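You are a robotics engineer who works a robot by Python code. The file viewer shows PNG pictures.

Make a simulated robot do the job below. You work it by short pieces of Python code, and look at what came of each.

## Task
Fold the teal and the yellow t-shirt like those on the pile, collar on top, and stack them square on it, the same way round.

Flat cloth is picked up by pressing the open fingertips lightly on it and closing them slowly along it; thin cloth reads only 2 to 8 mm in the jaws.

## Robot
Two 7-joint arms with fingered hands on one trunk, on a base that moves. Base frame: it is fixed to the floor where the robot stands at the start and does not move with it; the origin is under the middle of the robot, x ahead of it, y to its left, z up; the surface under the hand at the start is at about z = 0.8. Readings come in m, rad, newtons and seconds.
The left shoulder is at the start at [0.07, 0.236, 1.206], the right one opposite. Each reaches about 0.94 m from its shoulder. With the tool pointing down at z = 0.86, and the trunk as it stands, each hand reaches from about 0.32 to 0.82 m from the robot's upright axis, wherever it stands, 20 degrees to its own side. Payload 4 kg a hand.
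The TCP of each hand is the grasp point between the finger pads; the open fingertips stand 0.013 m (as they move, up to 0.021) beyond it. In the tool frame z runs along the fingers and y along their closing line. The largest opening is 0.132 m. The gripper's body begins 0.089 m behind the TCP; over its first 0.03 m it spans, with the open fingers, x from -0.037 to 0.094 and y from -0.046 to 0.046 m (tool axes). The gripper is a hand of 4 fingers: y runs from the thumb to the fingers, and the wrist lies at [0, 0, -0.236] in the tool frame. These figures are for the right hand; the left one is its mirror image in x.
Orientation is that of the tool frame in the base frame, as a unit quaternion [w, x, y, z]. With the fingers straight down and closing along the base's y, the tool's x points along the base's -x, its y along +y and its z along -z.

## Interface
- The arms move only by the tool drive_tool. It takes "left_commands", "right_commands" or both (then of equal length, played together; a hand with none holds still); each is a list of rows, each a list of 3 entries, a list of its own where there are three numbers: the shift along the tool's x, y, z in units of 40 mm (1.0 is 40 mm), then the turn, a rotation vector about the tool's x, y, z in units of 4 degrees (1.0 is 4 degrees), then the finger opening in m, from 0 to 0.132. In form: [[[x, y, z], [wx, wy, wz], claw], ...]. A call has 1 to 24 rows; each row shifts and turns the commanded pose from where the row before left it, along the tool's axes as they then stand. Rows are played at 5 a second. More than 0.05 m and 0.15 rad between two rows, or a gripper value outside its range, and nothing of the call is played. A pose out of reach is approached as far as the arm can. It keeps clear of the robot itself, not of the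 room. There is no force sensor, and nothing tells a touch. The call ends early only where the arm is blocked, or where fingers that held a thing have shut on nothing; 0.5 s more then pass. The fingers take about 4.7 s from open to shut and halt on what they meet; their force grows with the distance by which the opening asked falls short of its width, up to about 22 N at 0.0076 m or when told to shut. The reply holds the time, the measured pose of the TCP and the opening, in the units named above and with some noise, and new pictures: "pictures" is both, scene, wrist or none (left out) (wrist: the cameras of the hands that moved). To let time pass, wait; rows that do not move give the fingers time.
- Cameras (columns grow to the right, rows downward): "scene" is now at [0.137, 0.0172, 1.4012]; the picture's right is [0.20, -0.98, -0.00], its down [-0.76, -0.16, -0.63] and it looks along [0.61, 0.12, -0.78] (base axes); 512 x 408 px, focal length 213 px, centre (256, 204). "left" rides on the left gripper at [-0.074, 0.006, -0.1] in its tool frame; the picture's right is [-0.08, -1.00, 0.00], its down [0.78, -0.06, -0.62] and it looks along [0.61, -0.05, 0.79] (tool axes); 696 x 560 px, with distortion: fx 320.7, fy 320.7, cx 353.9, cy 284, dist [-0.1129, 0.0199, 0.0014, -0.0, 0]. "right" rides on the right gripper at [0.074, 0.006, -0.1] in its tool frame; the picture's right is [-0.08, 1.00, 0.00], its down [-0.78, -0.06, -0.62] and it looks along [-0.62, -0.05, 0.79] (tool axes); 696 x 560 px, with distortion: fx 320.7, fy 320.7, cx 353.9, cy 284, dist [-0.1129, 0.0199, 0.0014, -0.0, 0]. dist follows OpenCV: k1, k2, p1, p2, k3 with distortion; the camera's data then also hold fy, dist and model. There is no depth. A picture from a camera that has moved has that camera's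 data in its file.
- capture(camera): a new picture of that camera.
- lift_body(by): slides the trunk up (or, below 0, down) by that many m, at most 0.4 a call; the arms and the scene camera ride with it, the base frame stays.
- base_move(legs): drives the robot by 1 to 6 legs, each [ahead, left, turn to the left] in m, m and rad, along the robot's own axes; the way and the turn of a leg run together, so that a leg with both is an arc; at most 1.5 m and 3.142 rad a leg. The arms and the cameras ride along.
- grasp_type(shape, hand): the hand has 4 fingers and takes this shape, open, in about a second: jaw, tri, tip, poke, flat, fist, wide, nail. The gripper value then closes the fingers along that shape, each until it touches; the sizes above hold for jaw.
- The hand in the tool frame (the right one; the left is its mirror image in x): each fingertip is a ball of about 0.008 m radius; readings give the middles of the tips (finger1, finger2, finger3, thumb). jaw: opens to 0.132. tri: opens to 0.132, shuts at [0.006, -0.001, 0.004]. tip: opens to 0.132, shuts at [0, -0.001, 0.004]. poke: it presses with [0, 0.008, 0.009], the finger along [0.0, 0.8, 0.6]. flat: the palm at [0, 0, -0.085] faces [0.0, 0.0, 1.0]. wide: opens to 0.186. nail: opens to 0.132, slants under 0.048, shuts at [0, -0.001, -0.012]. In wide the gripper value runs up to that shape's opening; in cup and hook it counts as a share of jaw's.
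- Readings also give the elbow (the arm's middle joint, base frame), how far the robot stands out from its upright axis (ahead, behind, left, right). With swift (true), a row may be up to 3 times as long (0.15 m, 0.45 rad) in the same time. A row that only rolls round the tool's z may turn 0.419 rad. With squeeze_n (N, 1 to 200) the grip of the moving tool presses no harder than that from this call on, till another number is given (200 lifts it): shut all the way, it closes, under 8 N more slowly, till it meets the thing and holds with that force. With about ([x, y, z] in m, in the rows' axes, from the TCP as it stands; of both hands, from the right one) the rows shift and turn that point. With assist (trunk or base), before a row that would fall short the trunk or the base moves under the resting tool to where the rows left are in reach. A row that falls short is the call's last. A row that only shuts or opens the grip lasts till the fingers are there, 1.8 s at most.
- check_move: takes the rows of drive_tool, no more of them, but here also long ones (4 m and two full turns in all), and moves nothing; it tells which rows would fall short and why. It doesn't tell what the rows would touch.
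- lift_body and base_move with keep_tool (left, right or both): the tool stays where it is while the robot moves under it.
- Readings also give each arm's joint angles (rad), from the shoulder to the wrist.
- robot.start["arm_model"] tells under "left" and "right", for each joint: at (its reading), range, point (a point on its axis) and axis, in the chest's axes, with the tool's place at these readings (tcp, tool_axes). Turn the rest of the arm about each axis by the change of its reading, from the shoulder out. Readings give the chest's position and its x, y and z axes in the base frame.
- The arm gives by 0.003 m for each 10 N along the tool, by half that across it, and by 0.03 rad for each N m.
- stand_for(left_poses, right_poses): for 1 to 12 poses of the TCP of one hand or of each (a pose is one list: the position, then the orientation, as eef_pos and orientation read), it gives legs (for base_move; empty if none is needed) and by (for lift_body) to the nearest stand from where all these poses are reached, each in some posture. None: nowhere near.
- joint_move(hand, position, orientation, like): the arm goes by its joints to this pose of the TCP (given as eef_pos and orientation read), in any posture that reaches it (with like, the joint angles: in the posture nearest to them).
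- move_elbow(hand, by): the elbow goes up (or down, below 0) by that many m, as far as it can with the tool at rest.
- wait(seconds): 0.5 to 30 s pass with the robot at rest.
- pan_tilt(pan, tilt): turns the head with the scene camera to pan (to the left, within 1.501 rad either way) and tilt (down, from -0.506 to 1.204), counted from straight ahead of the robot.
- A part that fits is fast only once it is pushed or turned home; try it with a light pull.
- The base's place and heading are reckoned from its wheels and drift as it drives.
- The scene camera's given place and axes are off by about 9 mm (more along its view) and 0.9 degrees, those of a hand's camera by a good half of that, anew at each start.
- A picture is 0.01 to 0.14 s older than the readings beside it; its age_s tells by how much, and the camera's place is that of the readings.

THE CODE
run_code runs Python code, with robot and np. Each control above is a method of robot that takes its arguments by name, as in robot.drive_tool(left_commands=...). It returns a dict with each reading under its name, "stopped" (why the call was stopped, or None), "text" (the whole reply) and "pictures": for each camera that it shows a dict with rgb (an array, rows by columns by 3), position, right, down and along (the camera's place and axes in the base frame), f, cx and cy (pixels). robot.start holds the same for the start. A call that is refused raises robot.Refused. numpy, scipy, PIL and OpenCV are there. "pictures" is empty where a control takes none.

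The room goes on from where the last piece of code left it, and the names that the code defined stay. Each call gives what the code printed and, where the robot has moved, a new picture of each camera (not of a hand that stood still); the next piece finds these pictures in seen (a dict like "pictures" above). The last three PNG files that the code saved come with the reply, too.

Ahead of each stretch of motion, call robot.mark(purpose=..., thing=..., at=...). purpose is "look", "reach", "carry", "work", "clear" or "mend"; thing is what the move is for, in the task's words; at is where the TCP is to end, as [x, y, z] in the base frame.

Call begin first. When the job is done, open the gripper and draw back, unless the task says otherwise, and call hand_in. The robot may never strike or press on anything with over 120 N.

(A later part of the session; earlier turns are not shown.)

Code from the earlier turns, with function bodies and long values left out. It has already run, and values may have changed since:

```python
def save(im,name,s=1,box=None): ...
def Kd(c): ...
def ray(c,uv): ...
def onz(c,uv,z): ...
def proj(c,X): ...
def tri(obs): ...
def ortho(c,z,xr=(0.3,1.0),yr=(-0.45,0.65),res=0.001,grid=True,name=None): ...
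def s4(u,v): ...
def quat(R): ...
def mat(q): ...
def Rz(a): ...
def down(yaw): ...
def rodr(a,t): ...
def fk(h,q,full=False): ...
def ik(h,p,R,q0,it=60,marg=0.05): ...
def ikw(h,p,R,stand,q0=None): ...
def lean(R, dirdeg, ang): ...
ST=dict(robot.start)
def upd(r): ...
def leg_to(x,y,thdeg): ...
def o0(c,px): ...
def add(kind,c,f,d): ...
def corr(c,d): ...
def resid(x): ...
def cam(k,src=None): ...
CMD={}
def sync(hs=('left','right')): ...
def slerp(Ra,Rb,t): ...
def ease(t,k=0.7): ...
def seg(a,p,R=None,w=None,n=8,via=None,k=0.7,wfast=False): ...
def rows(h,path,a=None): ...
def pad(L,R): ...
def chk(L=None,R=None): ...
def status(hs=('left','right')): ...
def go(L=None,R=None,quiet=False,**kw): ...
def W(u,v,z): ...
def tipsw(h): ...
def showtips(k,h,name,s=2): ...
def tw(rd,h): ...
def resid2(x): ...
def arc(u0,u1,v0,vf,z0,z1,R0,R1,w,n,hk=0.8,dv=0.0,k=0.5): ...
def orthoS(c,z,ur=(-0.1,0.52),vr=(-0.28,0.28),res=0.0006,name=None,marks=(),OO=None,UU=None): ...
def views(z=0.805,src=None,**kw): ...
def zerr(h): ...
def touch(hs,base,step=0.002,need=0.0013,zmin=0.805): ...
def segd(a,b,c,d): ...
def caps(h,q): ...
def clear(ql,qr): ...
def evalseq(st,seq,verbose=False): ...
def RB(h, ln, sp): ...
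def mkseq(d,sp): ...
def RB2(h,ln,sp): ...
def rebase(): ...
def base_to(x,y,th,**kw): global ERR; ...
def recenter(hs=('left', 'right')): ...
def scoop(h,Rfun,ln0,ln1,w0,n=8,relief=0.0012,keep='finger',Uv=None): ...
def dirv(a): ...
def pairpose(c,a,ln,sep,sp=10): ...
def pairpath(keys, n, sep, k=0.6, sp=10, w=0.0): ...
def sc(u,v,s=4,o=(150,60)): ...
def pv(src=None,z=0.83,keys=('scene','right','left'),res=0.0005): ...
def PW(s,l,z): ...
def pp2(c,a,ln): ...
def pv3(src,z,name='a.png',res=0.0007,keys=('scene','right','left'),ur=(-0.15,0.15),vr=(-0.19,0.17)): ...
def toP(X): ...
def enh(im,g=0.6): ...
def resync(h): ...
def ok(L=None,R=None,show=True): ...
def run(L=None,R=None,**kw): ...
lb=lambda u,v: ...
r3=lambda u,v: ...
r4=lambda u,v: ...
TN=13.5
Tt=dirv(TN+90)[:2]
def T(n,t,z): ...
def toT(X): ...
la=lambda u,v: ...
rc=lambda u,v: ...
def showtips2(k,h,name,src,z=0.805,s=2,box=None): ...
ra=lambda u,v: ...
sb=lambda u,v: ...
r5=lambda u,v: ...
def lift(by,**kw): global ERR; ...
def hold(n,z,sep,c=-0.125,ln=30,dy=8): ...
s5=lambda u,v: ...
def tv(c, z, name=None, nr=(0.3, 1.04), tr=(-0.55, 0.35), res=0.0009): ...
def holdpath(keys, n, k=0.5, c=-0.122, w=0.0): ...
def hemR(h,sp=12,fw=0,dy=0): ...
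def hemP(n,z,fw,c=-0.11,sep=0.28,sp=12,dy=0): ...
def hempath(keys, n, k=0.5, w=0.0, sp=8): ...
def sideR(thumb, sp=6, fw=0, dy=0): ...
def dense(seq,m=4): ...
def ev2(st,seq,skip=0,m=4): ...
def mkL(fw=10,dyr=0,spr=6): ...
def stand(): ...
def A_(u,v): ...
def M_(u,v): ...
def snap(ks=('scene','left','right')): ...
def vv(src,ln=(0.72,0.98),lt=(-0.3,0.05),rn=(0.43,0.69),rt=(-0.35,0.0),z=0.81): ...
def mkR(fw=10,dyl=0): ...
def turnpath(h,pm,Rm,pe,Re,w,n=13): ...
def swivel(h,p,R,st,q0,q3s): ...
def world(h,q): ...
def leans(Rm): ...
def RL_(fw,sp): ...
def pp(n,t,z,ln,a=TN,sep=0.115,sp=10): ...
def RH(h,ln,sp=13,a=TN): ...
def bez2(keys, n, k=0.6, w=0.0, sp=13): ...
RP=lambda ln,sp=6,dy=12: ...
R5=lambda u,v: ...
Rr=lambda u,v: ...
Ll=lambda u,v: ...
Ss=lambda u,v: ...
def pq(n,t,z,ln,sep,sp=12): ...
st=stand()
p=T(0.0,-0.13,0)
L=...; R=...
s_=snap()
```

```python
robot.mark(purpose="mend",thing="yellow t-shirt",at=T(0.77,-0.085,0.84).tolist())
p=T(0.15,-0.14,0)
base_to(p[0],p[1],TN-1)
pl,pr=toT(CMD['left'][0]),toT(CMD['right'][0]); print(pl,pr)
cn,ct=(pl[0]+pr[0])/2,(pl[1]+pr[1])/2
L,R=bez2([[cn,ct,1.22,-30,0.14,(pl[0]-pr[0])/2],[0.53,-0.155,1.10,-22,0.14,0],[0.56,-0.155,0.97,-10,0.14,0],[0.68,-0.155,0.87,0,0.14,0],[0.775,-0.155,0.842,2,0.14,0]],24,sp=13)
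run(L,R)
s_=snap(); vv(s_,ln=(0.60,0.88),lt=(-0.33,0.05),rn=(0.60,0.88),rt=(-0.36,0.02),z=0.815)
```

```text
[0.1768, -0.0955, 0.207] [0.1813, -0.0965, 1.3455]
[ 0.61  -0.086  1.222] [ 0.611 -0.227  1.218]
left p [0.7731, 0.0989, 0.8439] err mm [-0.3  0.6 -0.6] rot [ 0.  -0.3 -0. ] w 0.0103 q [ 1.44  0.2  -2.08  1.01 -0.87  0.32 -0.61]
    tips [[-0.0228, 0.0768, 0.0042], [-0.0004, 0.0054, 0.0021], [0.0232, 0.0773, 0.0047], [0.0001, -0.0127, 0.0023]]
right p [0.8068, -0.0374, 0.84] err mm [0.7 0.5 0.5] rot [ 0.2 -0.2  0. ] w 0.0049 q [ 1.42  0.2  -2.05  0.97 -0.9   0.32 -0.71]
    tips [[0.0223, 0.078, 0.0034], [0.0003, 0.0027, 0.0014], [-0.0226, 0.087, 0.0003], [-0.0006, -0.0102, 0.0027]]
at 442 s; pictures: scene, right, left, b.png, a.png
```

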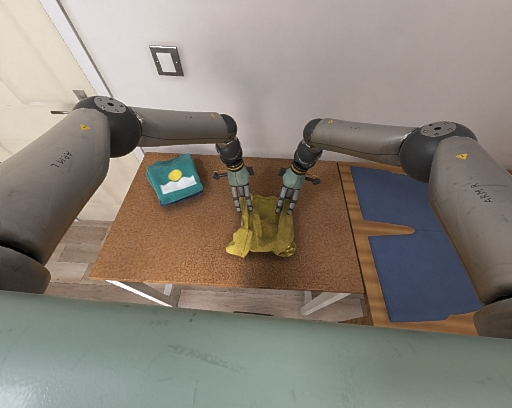

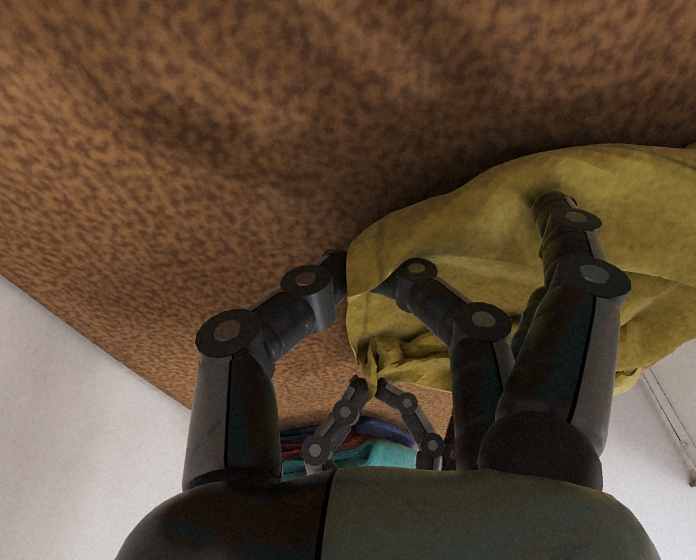

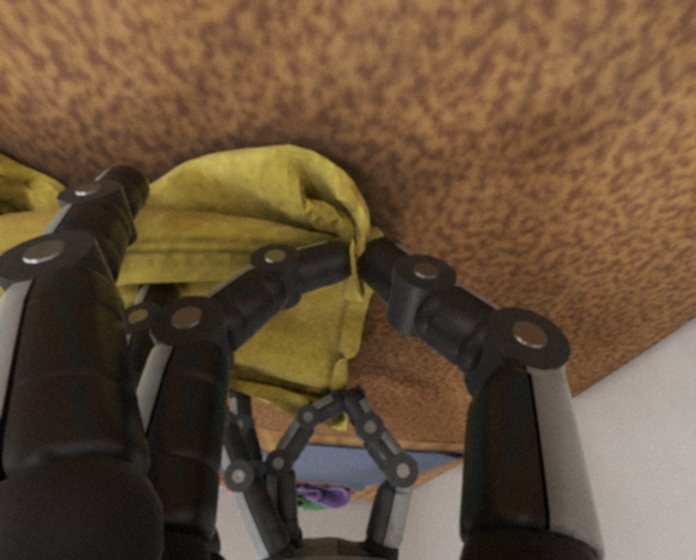

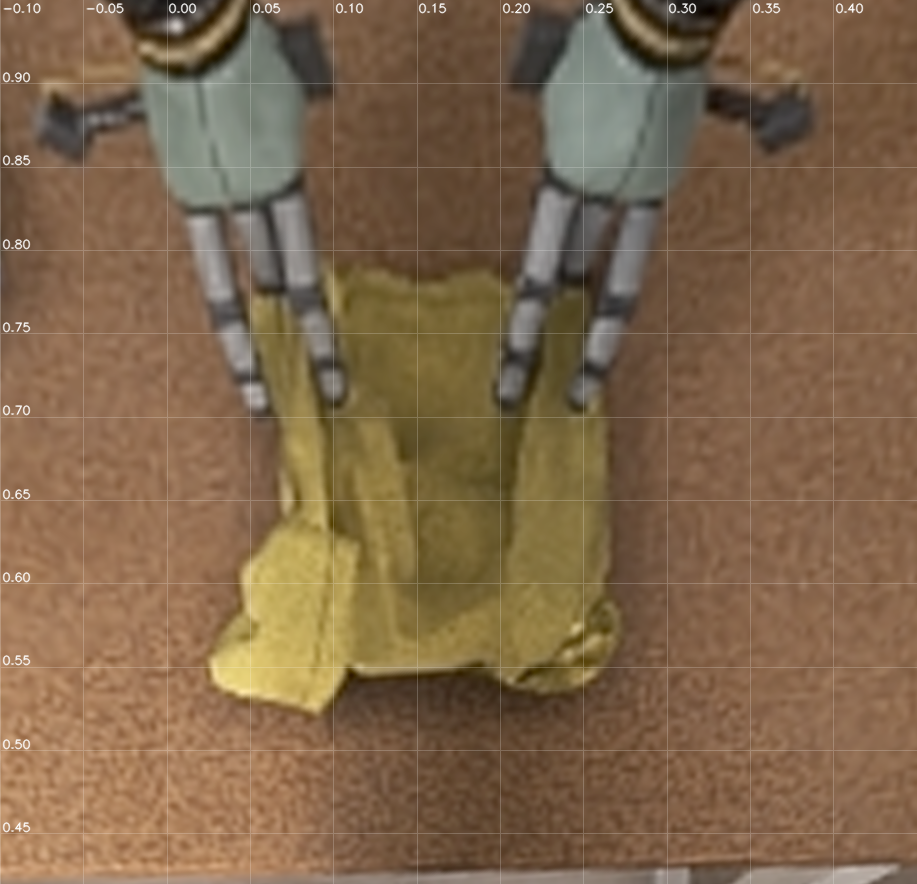

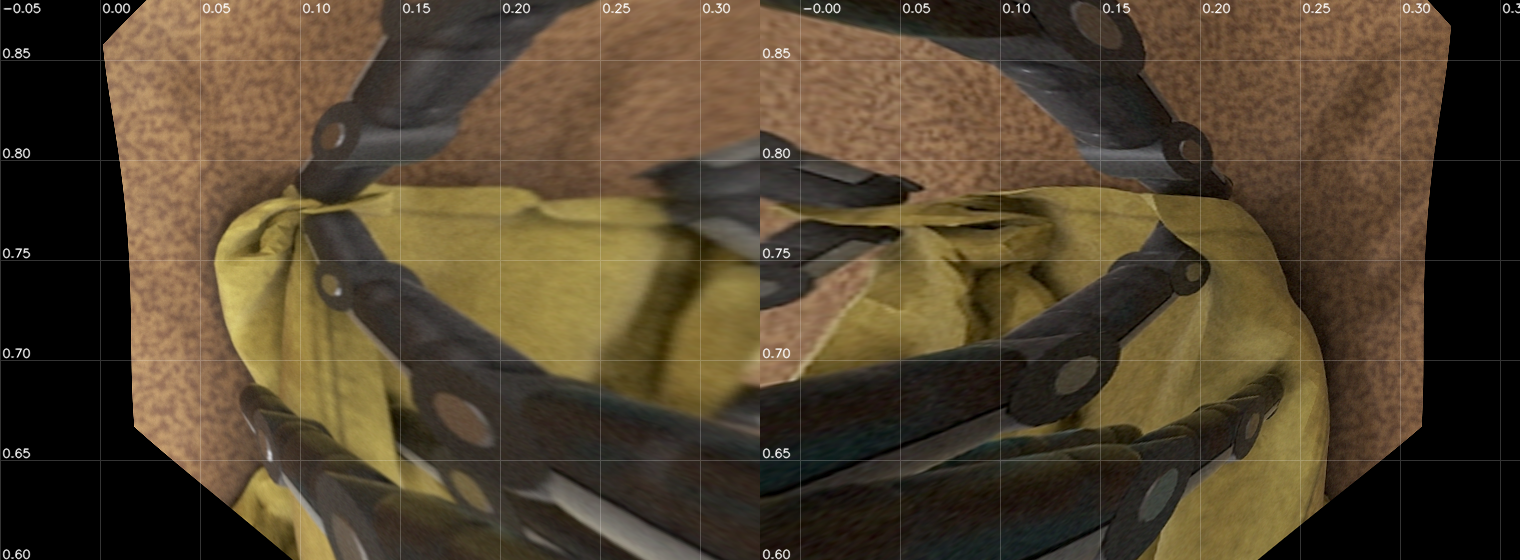

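```python
robot.mark(purpose="clear",thing="yellow t-shirt hem",at=T(0.765,-0.06,0.91).tolist())
L=seg('left',T(0.778,-0.083,0.838),w=0.036,n=6,wfast=True); R=seg('right',T(0.778,-0.215,0.836),w=0.036,n=6,wfast=True)
L+=seg(L[-1],T(0.765,-0.065,0.91),RH('left',0,10),n=8,via=[T(0.775,-0.08,0.88)],k=0.4); R+=seg(R[-1],T(0.765,-0.24,0.905),RH('right',0,10),n=8,via=[T(0.77,-0.215,0.88)],k=0.4)
run(L,R)
s_=snap(); v11=s_; vv(s_,ln=(0.60,0.88),lt=(-0.33,0.05),rn=(0.60,0.88),rt=(-0.36,0.02),z=0.815)
```

```text
left p [0.7574, 0.1148, 0.9096] err mm [-1.6 -0.6 -0.4] rot [-0.1 -0.1 -0. ] w 0.0365 q [ 1.6   0.31 -2.07  1.28 -0.95  0.24 -0.51]
    tips [[-0.023, 0.1017, -0.0116], [0.0002, 0.0258, 0.0045], [0.0226, 0.1, -0.0102], [-0.0001, -0.0283, 0.0036]]
right p [0.8004, -0.0548, 0.905] err mm [ 0.5 -0.   0. ] rot [ 0.1 -0.  -0.1] w 0.0361 q [ 1.57  0.31 -2.04  1.23 -0.98  0.25 -0.61]
    tips [[0.0233, 0.099, -0.0101], [-0.0004, 0.0259, 0.0043], [-0.0239, 0.101, -0.0106], [0.0001, -0.0281, 0.0033]]
at 445 s; pictures: scene, right, left, b.png, a.png
```

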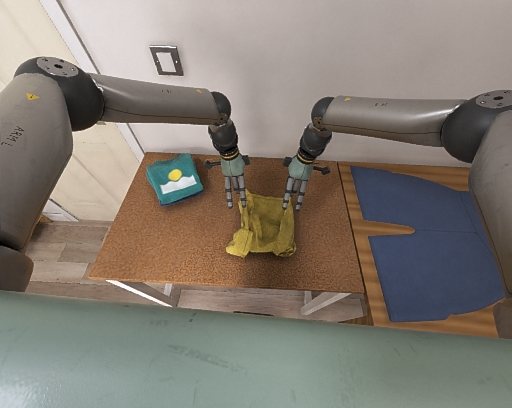

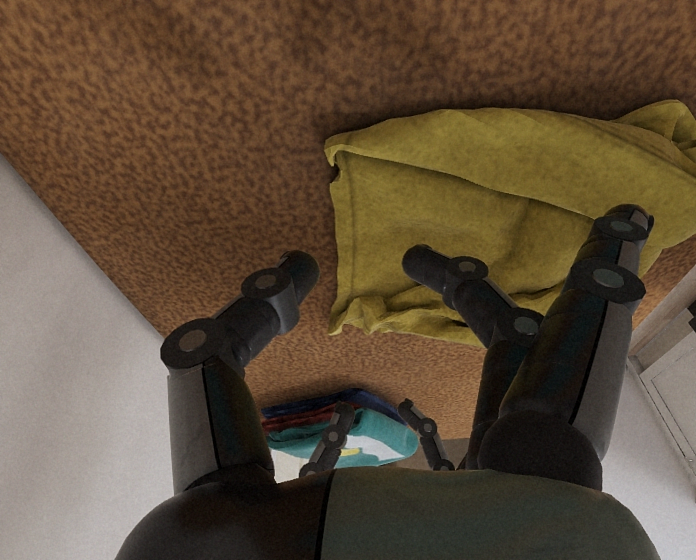

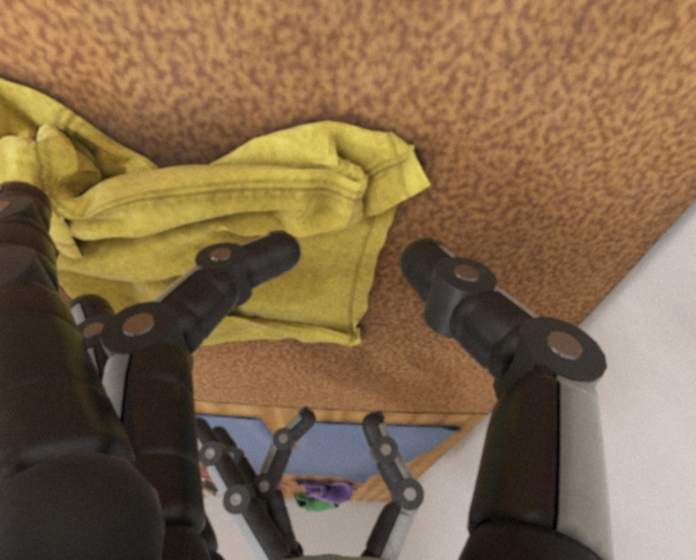

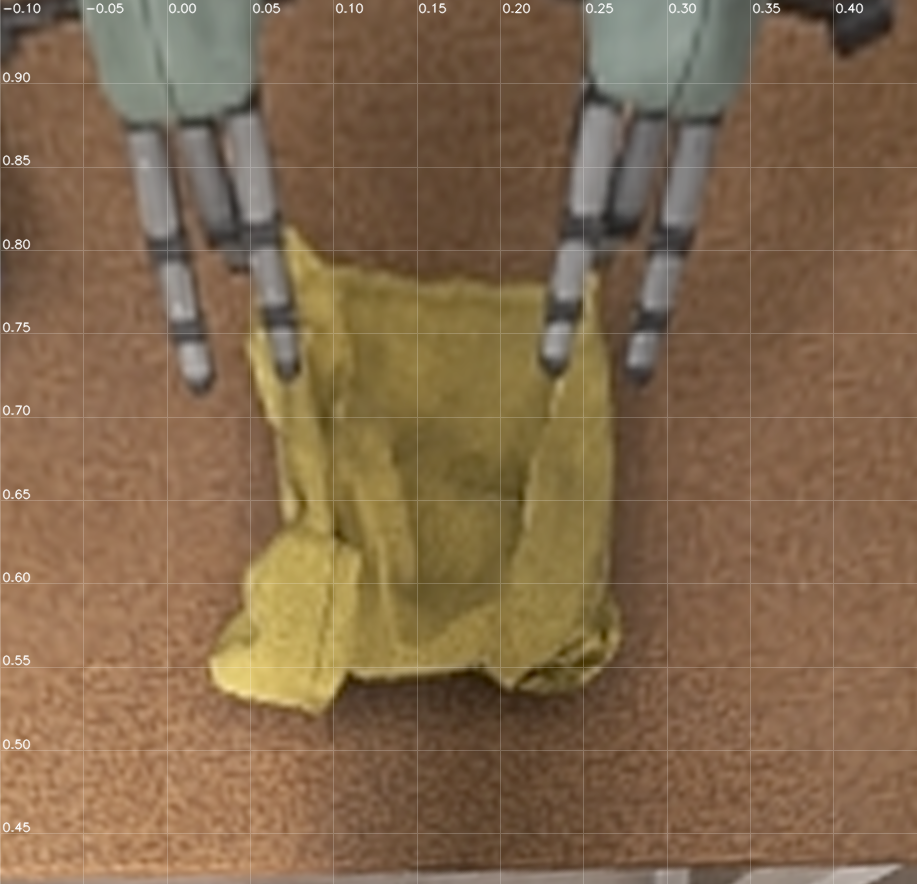

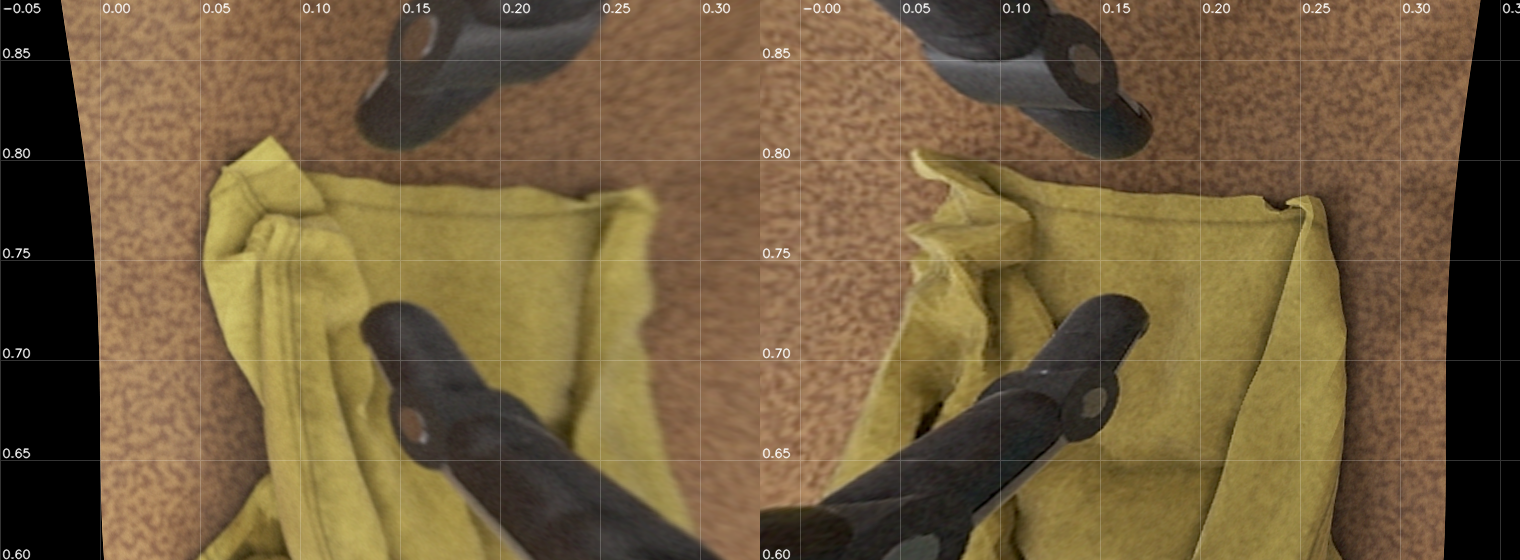

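```python
save(enh(v11['right']['rgb'],0.5),'a.png',4,box=(310,80,696,260)); save(enh(v11['left']['rgb'],0.9),'m.png',6,box=(250,105,450,270))
```

```text
at 445 s; pictures: a.png, m.png
```

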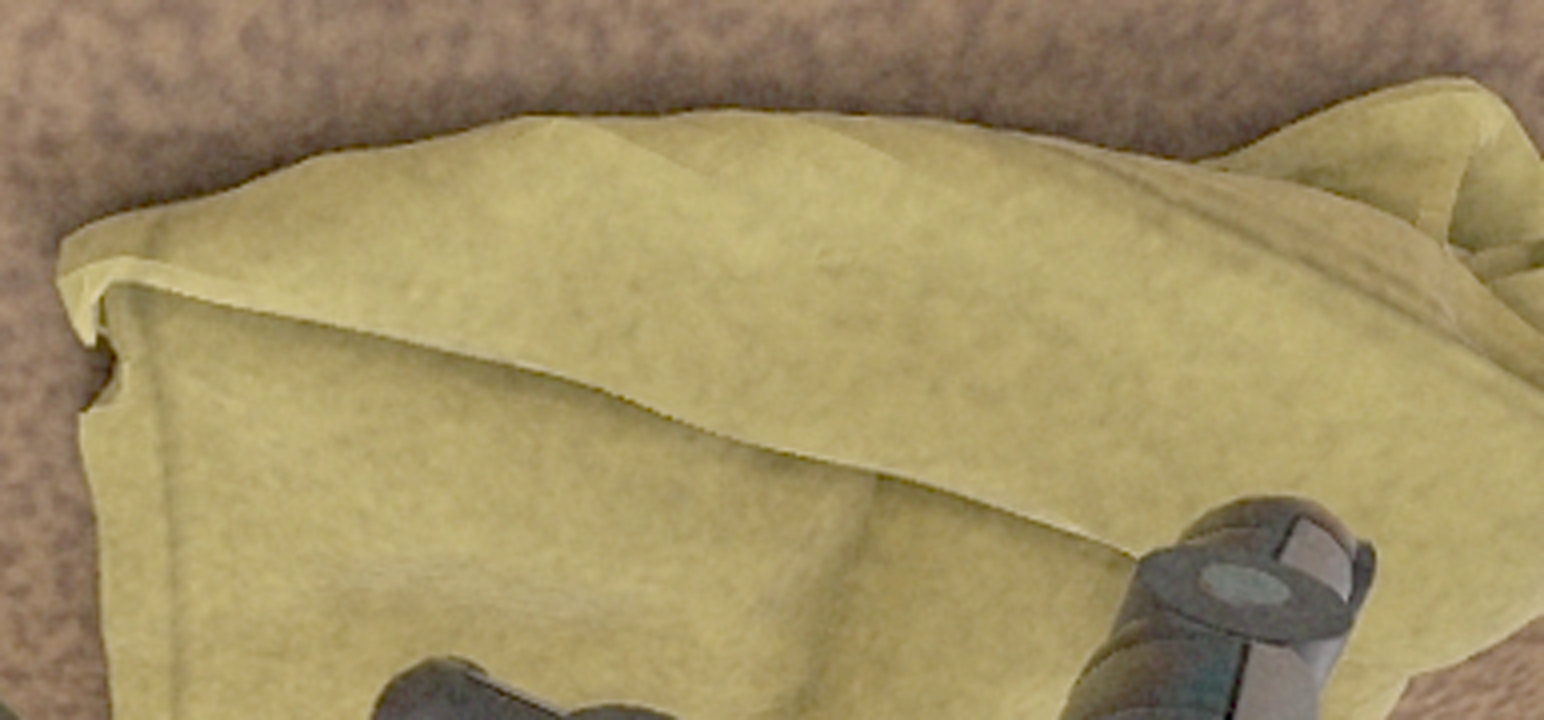

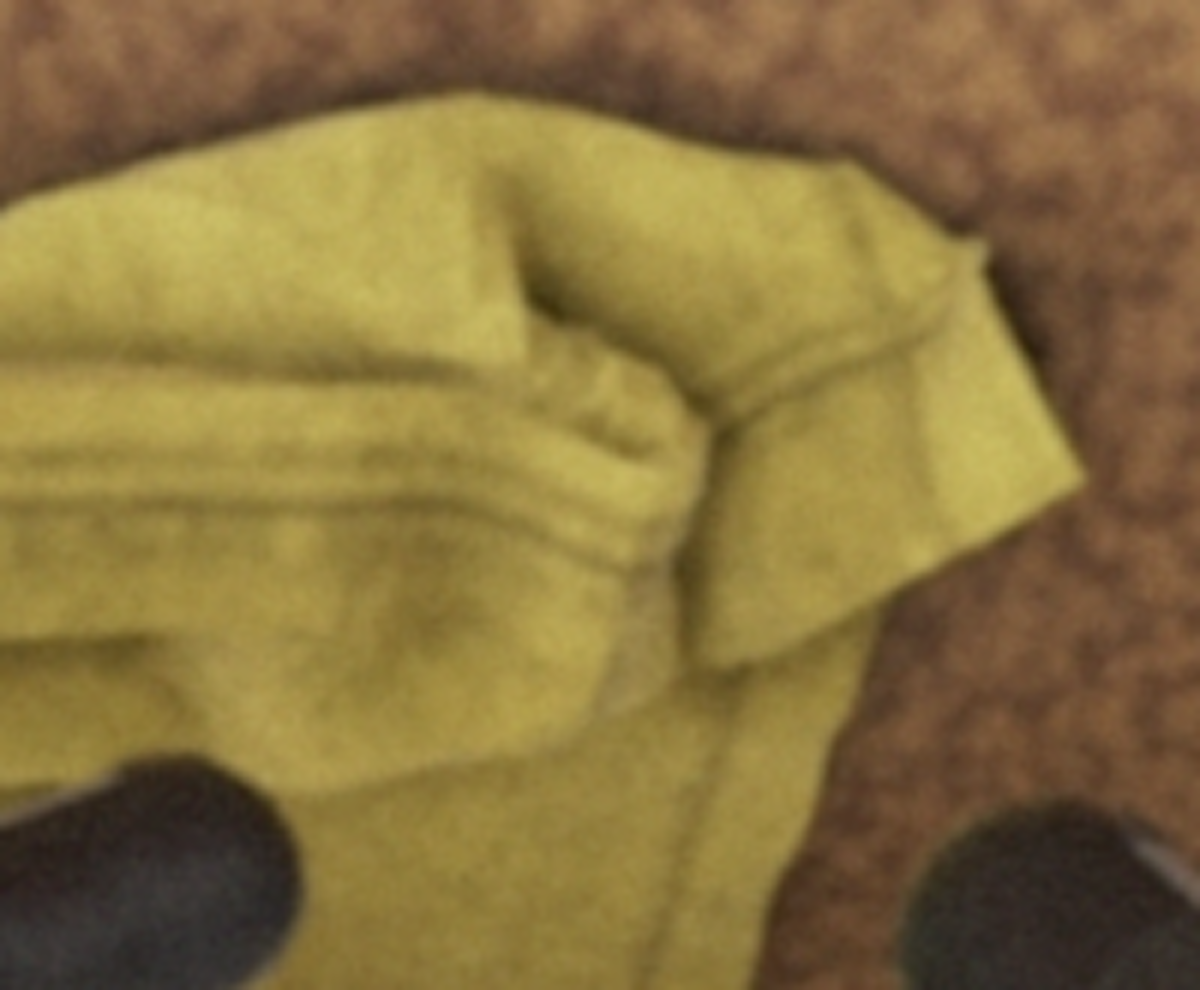

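```python
cl,cr,cs=cam('left',v11),cam('right',v11),cam('scene',v11)
save(enh(v11['right']['rgb'],0.5),'a.png',8,box=(315,270,435,350))
for nm,obs in [('tip',[(cl,(430.5,184.5)),(cr,(329,334))]),('flap base',[(cl,(367,216)),(cr,(352,298))])]:
    X,e_=tri(obs); print(nm,toT(X).round(4),e_)
for z in (0.81,0.82,0.83): print(z,toT(onz(cl,(413.5,145),z)).round(3),toT(onz(cl,(430.5,184.5),z)).round(3),toT(onz(cl,(368,176),z)).round(3))
```

```text
tip [ 0.805 -0.077  0.829] [array([-5.8, -1.2]), array([-3.3,  1. ])]
flap base [ 0.776 -0.113  0.814] [array([0.4, 0. ]), array([ 0.3, -0. ])]
0.81 [ 0.798 -0.063  0.81 ] [ 0.814 -0.088  0.81 ] [ 0.774 -0.086  0.81 ]
0.82 [ 0.796 -0.059  0.82 ] [ 0.811 -0.082  0.82 ] [ 0.773 -0.08   0.82 ]
0.83 [ 0.793 -0.055  0.83 ] [ 0.808 -0.076  0.83 ] [ 0.772 -0.075  0.83 ]
at 445 s; pictures: a.png
```

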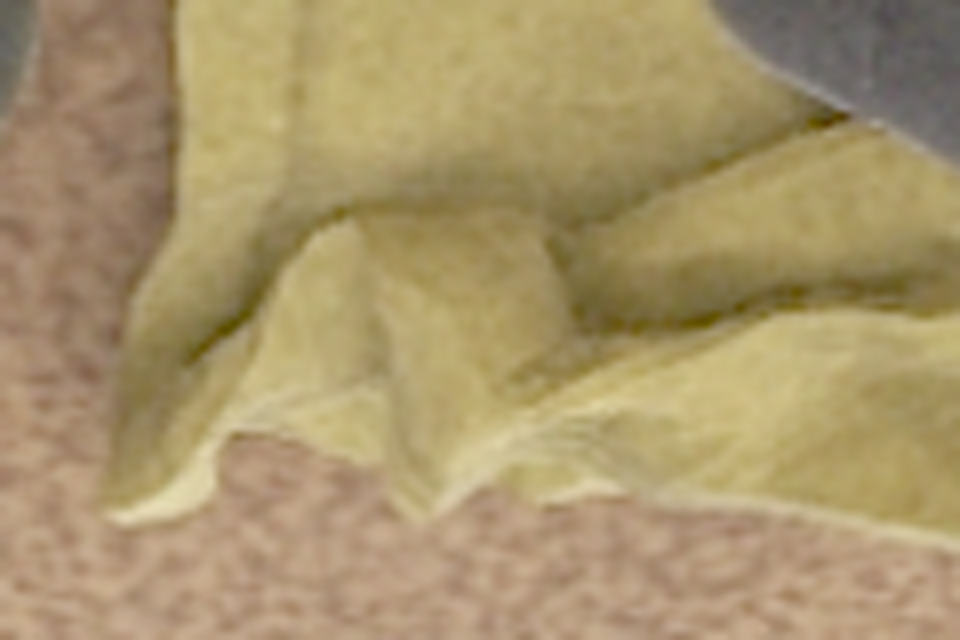

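```python
robot.mark(purpose="mend",thing="yellow t-shirt left hem corner",at=T(0.793,-0.068,0.83).tolist())
RLc=lambda ln,sp=5,a=TN+30: RH('left',ln,sp,a)
L=seg('left',T(0.795,-0.067,0.830),RLc(12),w=0.026,n=11,via=[T(0.795,-0.066,0.885)])
if ok(L,None):
    run(L,None); print([toT(x).round(4).tolist() for x in tw(ST,'left')])
    s_=snap(('left',)); save(enh(s_['left']['rgb'],0.9),'m.png',4,box=(220,140,500,380))
```

```text
left p [0.7905, 0.1202, 0.8282] err mm [ 1.8 -0.2 -1.8] rot [ 0.1  0.1 -0.3] w 0.0266 q [ 1.33 -0.09 -2.29  0.39 -0.99  0.73 -0.28]
    tips [[-0.0229, 0.0969, -0.0077], [0.0001, 0.0203, 0.0054], [0.0237, 0.097, -0.0068], [0.0, -0.0228, 0.0041]]
[[0.7039, -0.0937, 0.854], [0.7788, -0.0786, 0.8272], [0.7274, -0.1339, 0.857], [0.8155, -0.0573, 0.8194]]
at 448 s; pictures: scene, left, m.png
```

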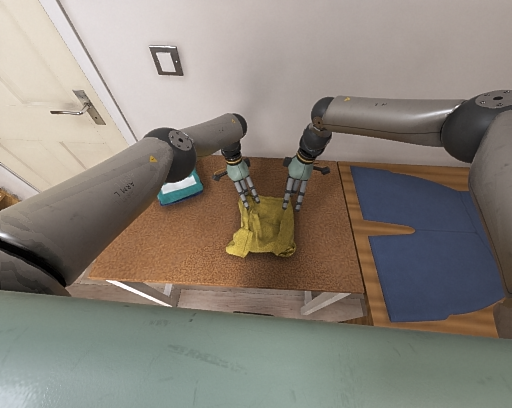

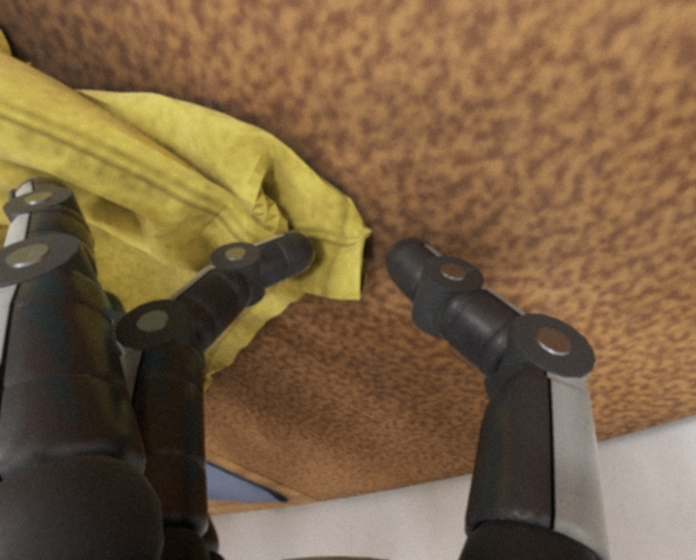

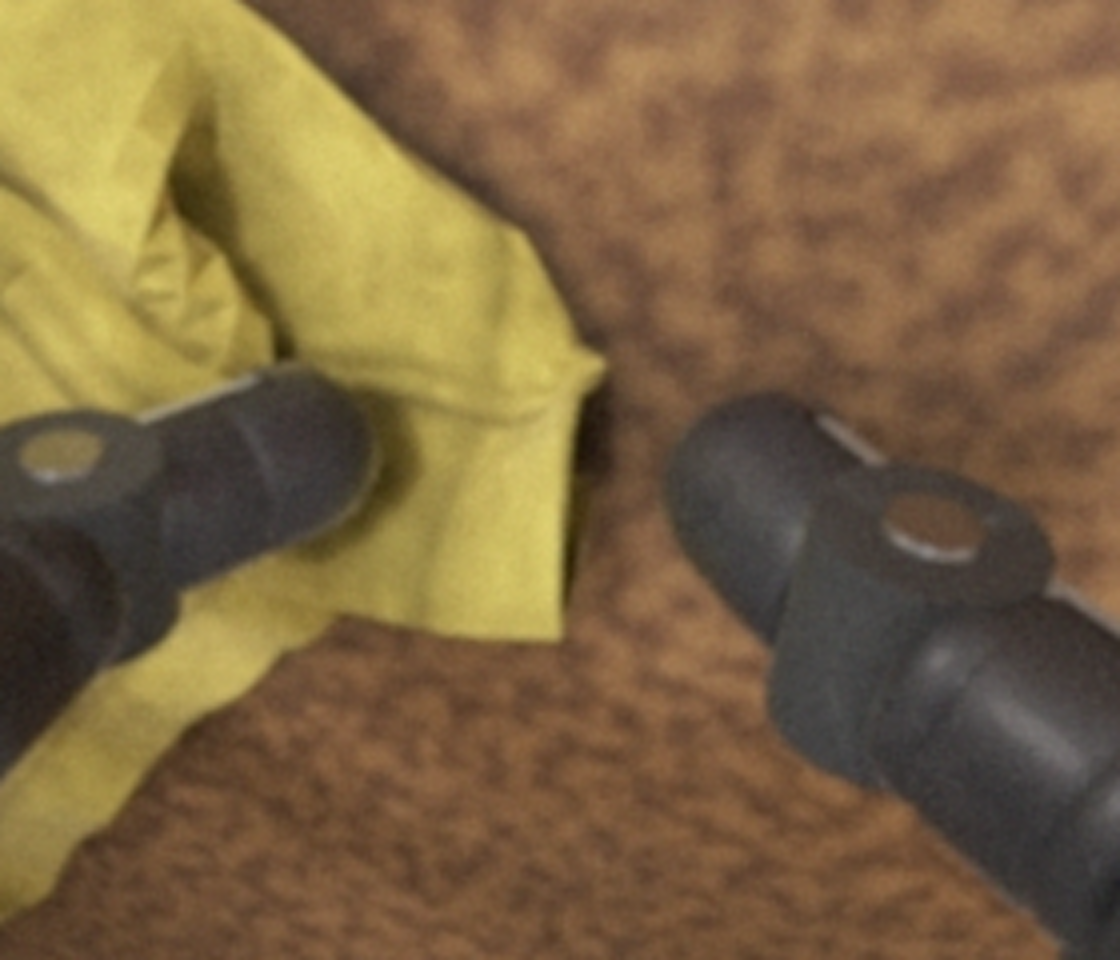

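```python
L=scoop('left',lambda a:RLc(a),12,14,0.026,n=7,relief=0.0,Uv=-dirv(TN+30)); L+=[L[-1]]*3
run(L,None)
if ST['left_grip_width']>0.004:
    L=seg('left',T(0.735,0.045,0.862),RH('left',4,10,TN+45),n=14,via=[T(0.785,-0.06,0.87),T(0.75,0.0,0.872)])
    run(L,None)
s_=snap(); v12=s_; vv(s_,ln=(0.60,0.88),lt=(-0.25,0.13),rn=(0.60,0.88),rt=(-0.36,0.02),z=0.812)
```

```text
STOPPED stopped in row 10 (left hand): the held thing left the tool; the commanded pose is now the measured one
time: 451.0
left_eef_pos: [0.7809, 0.1134, 0.8272]
left_orientation: [0.129, 0.912, -0.389, -0.008]
left_grip_width: 0.0
left_shape: tip
left_fingertips: [[-0.0229, 0.0904, -0.0021], [0.0001, 0.0049, 0.0068], [0.023, 0.09, -0.0019], [-0.0003, -0.0055, 0.003]]
left_joint angles: [1.328, -0.073, -2.239, 0.419, -1.023, 0.712, -0.311]
left_elbow: [0.5309, 0.1701, 1.2441]
right_eef_pos: [0.8003, -0.0549, 0.9047]
right_orientation: [-0.054, 0.782, -0.617, -0.07]
right_grip_width: 0.0361
right_shape: tip
right_fingertips: [[0.0233, 0.099, -0.0101], [-0.0004, 0.0259, 0.0043], [-0.0239, 0.101, -0.0106], [0.0001, -0.0281, 0.0033]]
right_joint angles: [1.569, 0.307, -2.035, 1.229, -0.983, 0.248, -0.607]
right_elbow: [0.6462, -0.316, 1.3309]
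left joints allow a turn about the tool's z of: [3.142, -3.316]
trunk travel left (down, up): [-0.825, 0.115]
robot x, y, heading: [0.1771, -0.0954, 0.208]
stands out: [0.73, 0.29, 0.3, 0.4]
chest position: [0.1856, -0.0958, 1.3456]
chest axes: [[0.9772, 0.2122, -0.0047], [-0.2122, 0.9772, 0.0004], [0.0047, 0.0006, 1.0]]
head pan, tilt: [0.098, 0.998]
stopped in row 10 (left hand): the held thing left the tool; the commanded pose is now the measured one
left p [0.7809, 0.1134, 0.8272] err mm [-0.5 -0.1 -0.4] rot [-0.  -0.1 -0.3] w 0.0 q [ 1.33 -0.07 -2.24  0.42 -1.02  0.71 -0.31]
    tips [[-0.0229, 0.0904, -0.0021], [0.0001, 0.0049, 0.0068], [0.023, 0.09, -0.0019], [-0.0003, -0.0055, 0.003]]
right p [0.8003, -0.0549, 0.9047] err mm [ 0.4 -0.1 -0.3] rot [ 0.1  0.1 -0. ] w 0.0361 q [ 1.57  0.31 -2.04  1.23 -0.98  0.25 -0.61]
    tips [[0.0233, 0.099, -0.0101], [-0.0004, 0.0259, 0.0043], [-0.0239, 0.101, -0.0106], [0.0001, -0.0281, 0.0033]]
Traceback (most recent call last):
  File "code184", line 3, in <module>
    run(L,None)
    ~~~^^^^^^^^
  File "code60", line 16, in run
    r=go(L,R,**kw)
  File "code8", line 56, in go
    print(r['text']); status(); raise RuntimeError('stopped')
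                                ^^^^^^^^^^^^^^^^^^^^^^^^^^^^^
RuntimeError: stopped
at 451 s; pictures: scene, left
```

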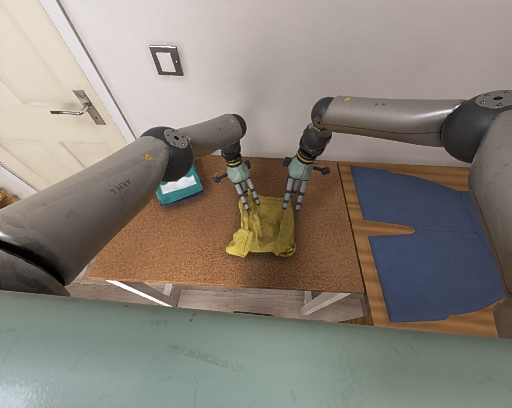

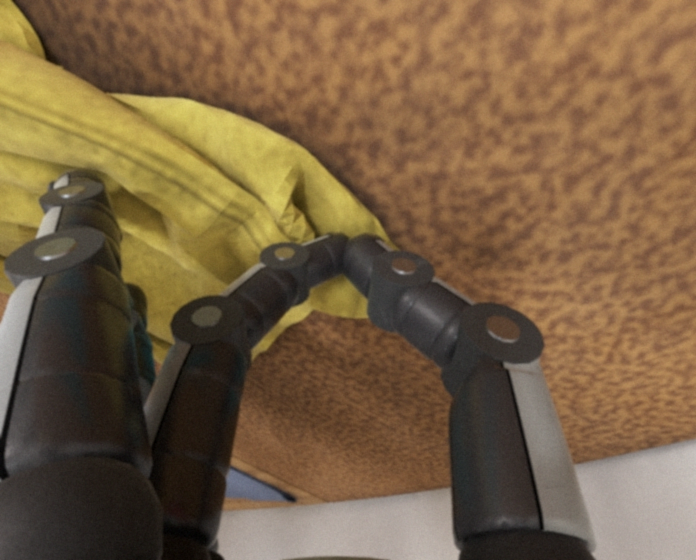

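```python
resync('left'); CMD['left']=(CMD['left'][0],CMD['left'][1],0.0)
L=seg('left',T(0.795,-0.066,0.836),RLc(8),w=0.030,n=6,wfast=True)
L+=seg(L[-1],T(0.794,-0.067,0.826),n=2)
run(L,None,quiet=True); recenter(('left',))
touch(('left',),{'left':0},step=0.003,need=0.0022)
status(('left',)); print([toT(x).round(4).tolist() for x in tw(ST,'left')])
```

```text
{'left': (np.float64(0.8237), np.float64(-0.4))}
{'left': (np.float64(0.8207), np.float64(1.0))}
{'left': (np.float64(0.8177), np.float64(3.3))}
left p [0.7895, 0.1214, 0.821] err mm [1.  1.6 3.3] rot [ 0.1 -0.2 -0. ] w 0.0304 q [ 1.33 -0.   -2.08  0.55 -1.04  0.44 -0.32]
    tips [[-0.0234, 0.102, -0.0118], [0.0004, 0.023, 0.0055], [0.0229, 0.1004, -0.011], [-0.0002, -0.0233, 0.0034]]
[[0.6974, -0.095, 0.8444], [0.7761, -0.0788, 0.8187], [0.7223, -0.134, 0.8475], [0.8157, -0.055, 0.8145]]
at 457 s; pictures: scene, left
```

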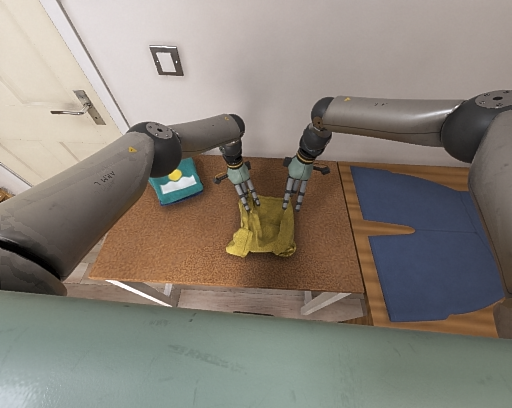

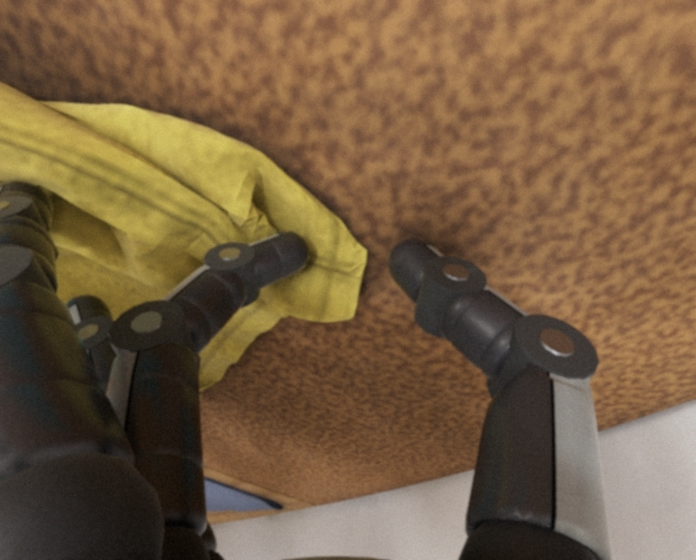

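```python
L=scoop('left',lambda a:RLc(a),8,10,0.030,n=8,relief=0.001,Uv=-dirv(TN+30)); L+=[L[-1]]*3
run(L,None)
```

```text
left p [0.7809, 0.1133, 0.8178] err mm [0.9 1.6 0.9] rot [-0.1 -0.3 -0. ] w 0.008 q [ 1.32  0.01 -2.06  0.56 -1.05  0.45 -0.32]
    tips [[-0.0231, 0.0796, 0.003], [-0.0002, 0.0017, -0.0005], [0.0232, 0.0781, 0.004], [0.0004, -0.0095, 0.001]]
at 460 s; pictures: scene, left
```

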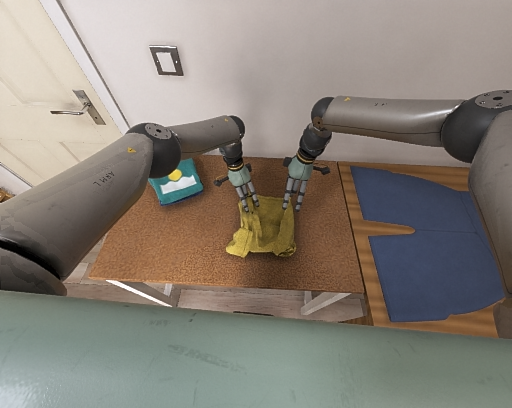

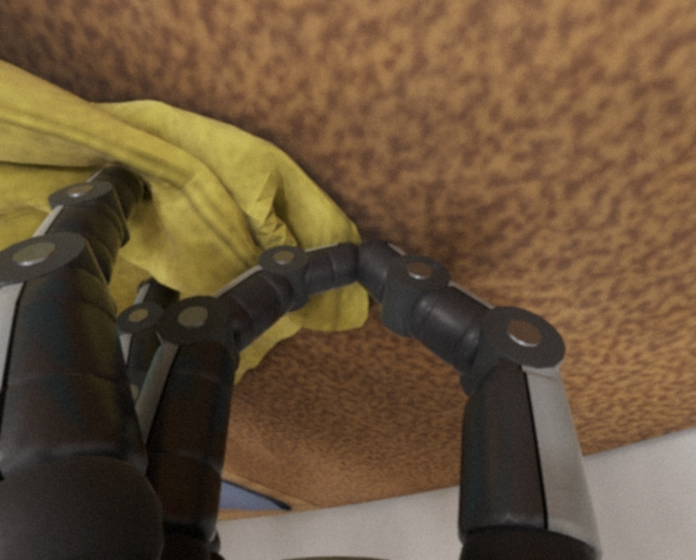

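```python
L=seg('left',T(0.782,-0.068,0.85),n=5)
try: run(L,None)
except RuntimeError: resync('left'); CMD['left']=(CMD['left'][0],CMD['left'][1],0.0)
```

```text
STOPPED stopped in row 5 (left hand): the held thing left the tool; the commanded pose is now the measured one
time: 461.2
left_eef_pos: [0.7753, 0.1172, 0.8503]
left_orientation: [0.098, 0.916, -0.39, 0.008]
left_grip_width: 0.0
left_shape: tip
left_fingertips: [[-0.0229, 0.1034, -0.0119], [-0.0002, 0.0047, 0.0044], [0.0232, 0.1019, -0.0114], [-0.0004, -0.0079, 0.0023]]
left_joint angles: [1.391, 0.113, -1.974, 0.764, -1.101, 0.36, -0.283]
left_elbow: [0.5279, 0.231, 1.2721]
right_eef_pos: [0.8003, -0.0547, 0.9052]
right_orientation: [-0.054, 0.782, -0.617, -0.07]
right_grip_width: 0.0361
right_shape: tip
right_fingertips: [[0.0233, 0.099, -0.0101], [-0.0004, 0.0259, 0.0043], [-0.0239, 0.101, -0.0106], [0.0001, -0.0281, 0.0033]]
right_joint angles: [1.569, 0.307, -2.035, 1.229, -0.983, 0.248, -0.607]
right_elbow: [0.6462, -0.316, 1.3309]
left joints allow a turn about the tool's z of: [3.142, -3.84]
trunk travel left (down, up): [-0.825, 0.115]
robot x, y, heading: [0.177, -0.0954, 0.208]
stands out: [0.71, 0.29, 0.33, 0.4]
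chest position: [0.1855, -0.0954, 1.3459]
chest axes: [[0.9772, 0.2122, -0.0047], [-0.2122, 0.9772, 0.0001], [0.0046, 0.0009, 1.0]]
head pan, tilt: [0.098, 0.998]
stopped in row 5 (left hand): the held thing left the tool; the commanded pose is now the measured one
left p [0.7753, 0.1172, 0.8503] err mm [-1.   0.8  0.3] rot [-0.2 -0.2 -0. ] w 0.0 q [ 1.39  0.11 -1.97  0.76 -1.1   0.36 -0.28]
    tips [[-0.0229, 0.1034, -0.0119], [-0.0002, 0.0047, 0.0044], [0.0232, 0.1019, -0.0114], [-0.0004, -0.0079, 0.0023]]
right p [0.8003, -0.0547, 0.9052] err mm [0.4 0.1 0.2] rot [ 0.1  0.1 -0. ] w 0.0361 q [ 1.57  0.31 -2.04  1.23 -0.98  0.25 -0.61]
    tips [[0.0233, 0.099, -0.0101], [-0.0004, 0.0259, 0.0043], [-0.0239, 0.101, -0.0106], [0.0001, -0.0281, 0.0033]]
at 461 s; pictures: scene, left
```

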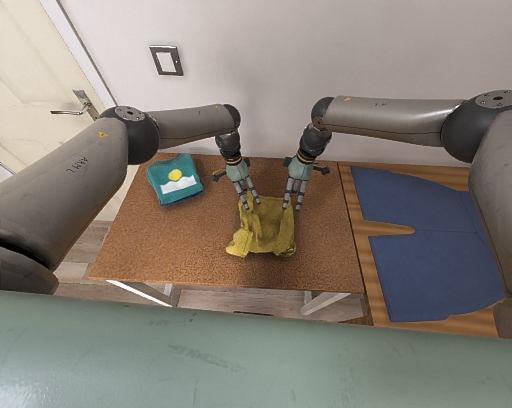

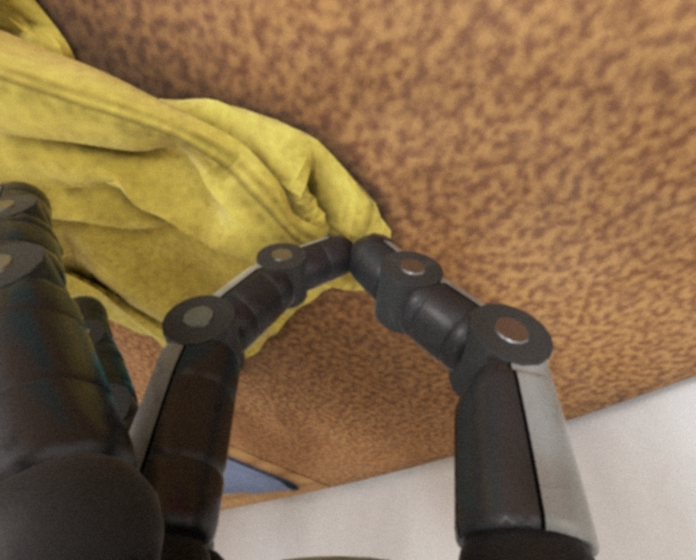

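```python
L=seg('left',T(0.775,-0.072,0.862),sideR(1,6,10),w=0.034,n=10,wfast=True,k=0.4)
run(L,None)
s_=snap(('left',)); tv(cam('left',s_),0.81,'a.png',nr=(0.68,0.86),tr=(-0.2,0.02),res=0.00025)
```

```text
left p [0.7715, 0.1097, 0.8623] err mm [ 1.1 -1.2  0.3] rot [ 0.2 -0.   0.1] w 0.0346 q [ 1.27  0.34 -1.63  1.24 -1.13 -0.29  0.84]
    tips [[-0.0232, 0.1032, -0.0133], [-0.0007, 0.0256, 0.005], [0.0232, 0.1019, -0.0114], [-0.0006, -0.0267, 0.0032]]
at 464 s; pictures: scene, left, a.png
```

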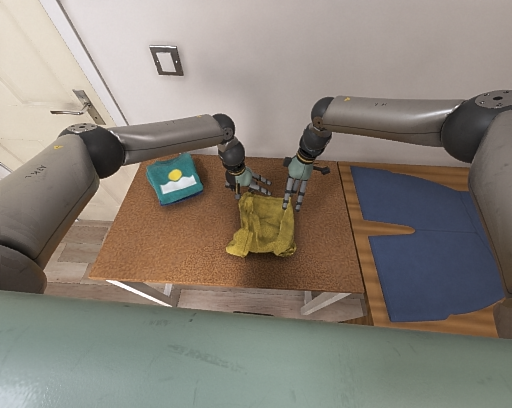

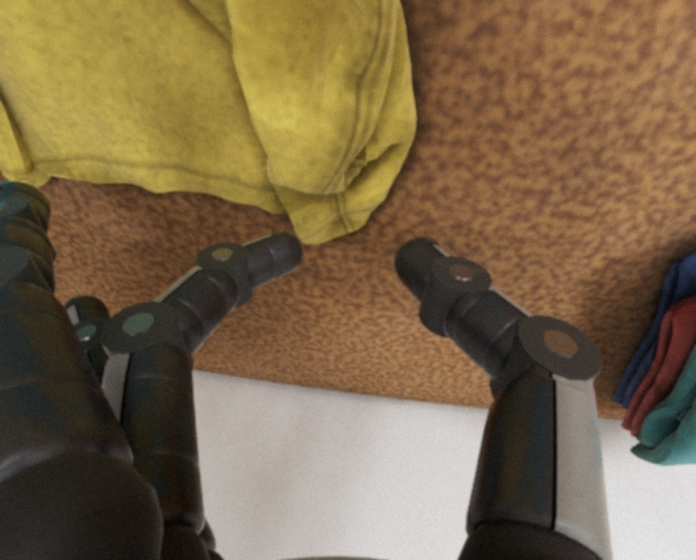

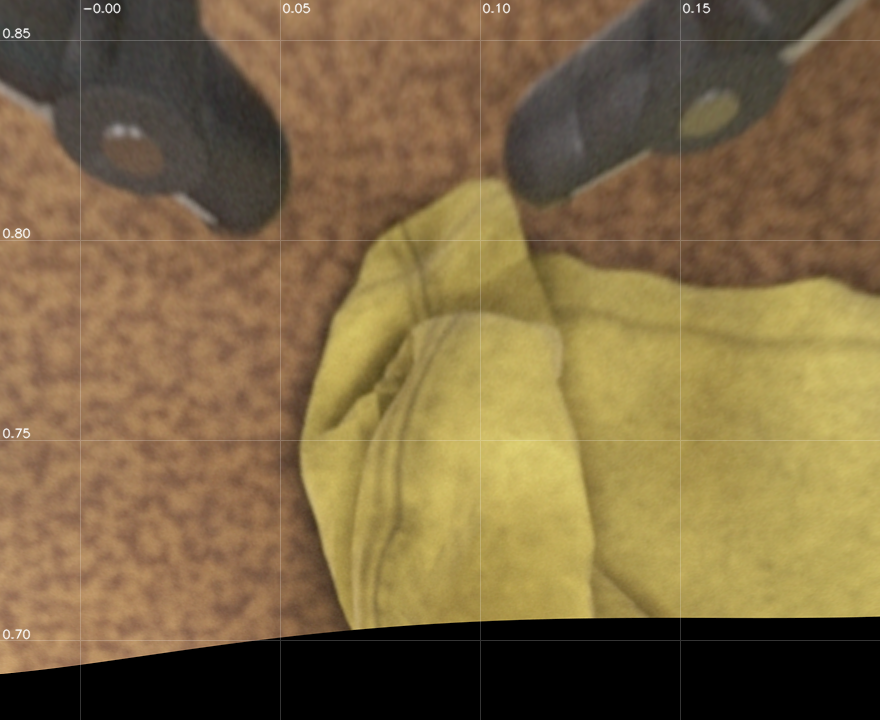

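```python
L=seg('left',T(0.787,-0.083,0.824),sideR(1,6,10),n=6)
run(L,None,quiet=True); recenter(('left',))
touch(('left',),{'left':0},step=0.003,need=0.0025)
print([toT(x).round(4).tolist() for x in tw(ST,'left')])
s0_=snap(('left',)); save(s0_['left']['rgb'],'m.png',3,box=(220,140,500,380))
L=scoop('left',lambda a:sideR(1,a,10),6,7,0.034,n=8,relief=0.0015,Uv=np.r_[-Tt,0]); L+=[L[-1]]*3
run(L,None)
```

```text
{'left': (np.float64(0.8204), np.float64(1.7))}
{'left': (np.float64(0.8174), np.float64(4.2))}
[[0.7611, -0.1851, 0.8403], [0.7876, -0.1096, 0.819], [0.8071, -0.1839, 0.8465], [0.7895, -0.0568, 0.8164]]
left p [0.7885, 0.0899, 0.8193] err mm [0.3 0.9 2. ] rot [ 0.  -0.1 -0.1] w 0.0106 q [ 1.22  0.23 -1.68  1.03 -1.02 -0.24  0.76]
    tips [[-0.0228, 0.0792, 0.0025], [-0.0002, 0.0068, 0.0007], [0.0236, 0.0776, 0.0043], [-0.0003, -0.0123, 0.0026]]
at 469 s; pictures: scene, left, m.png
```

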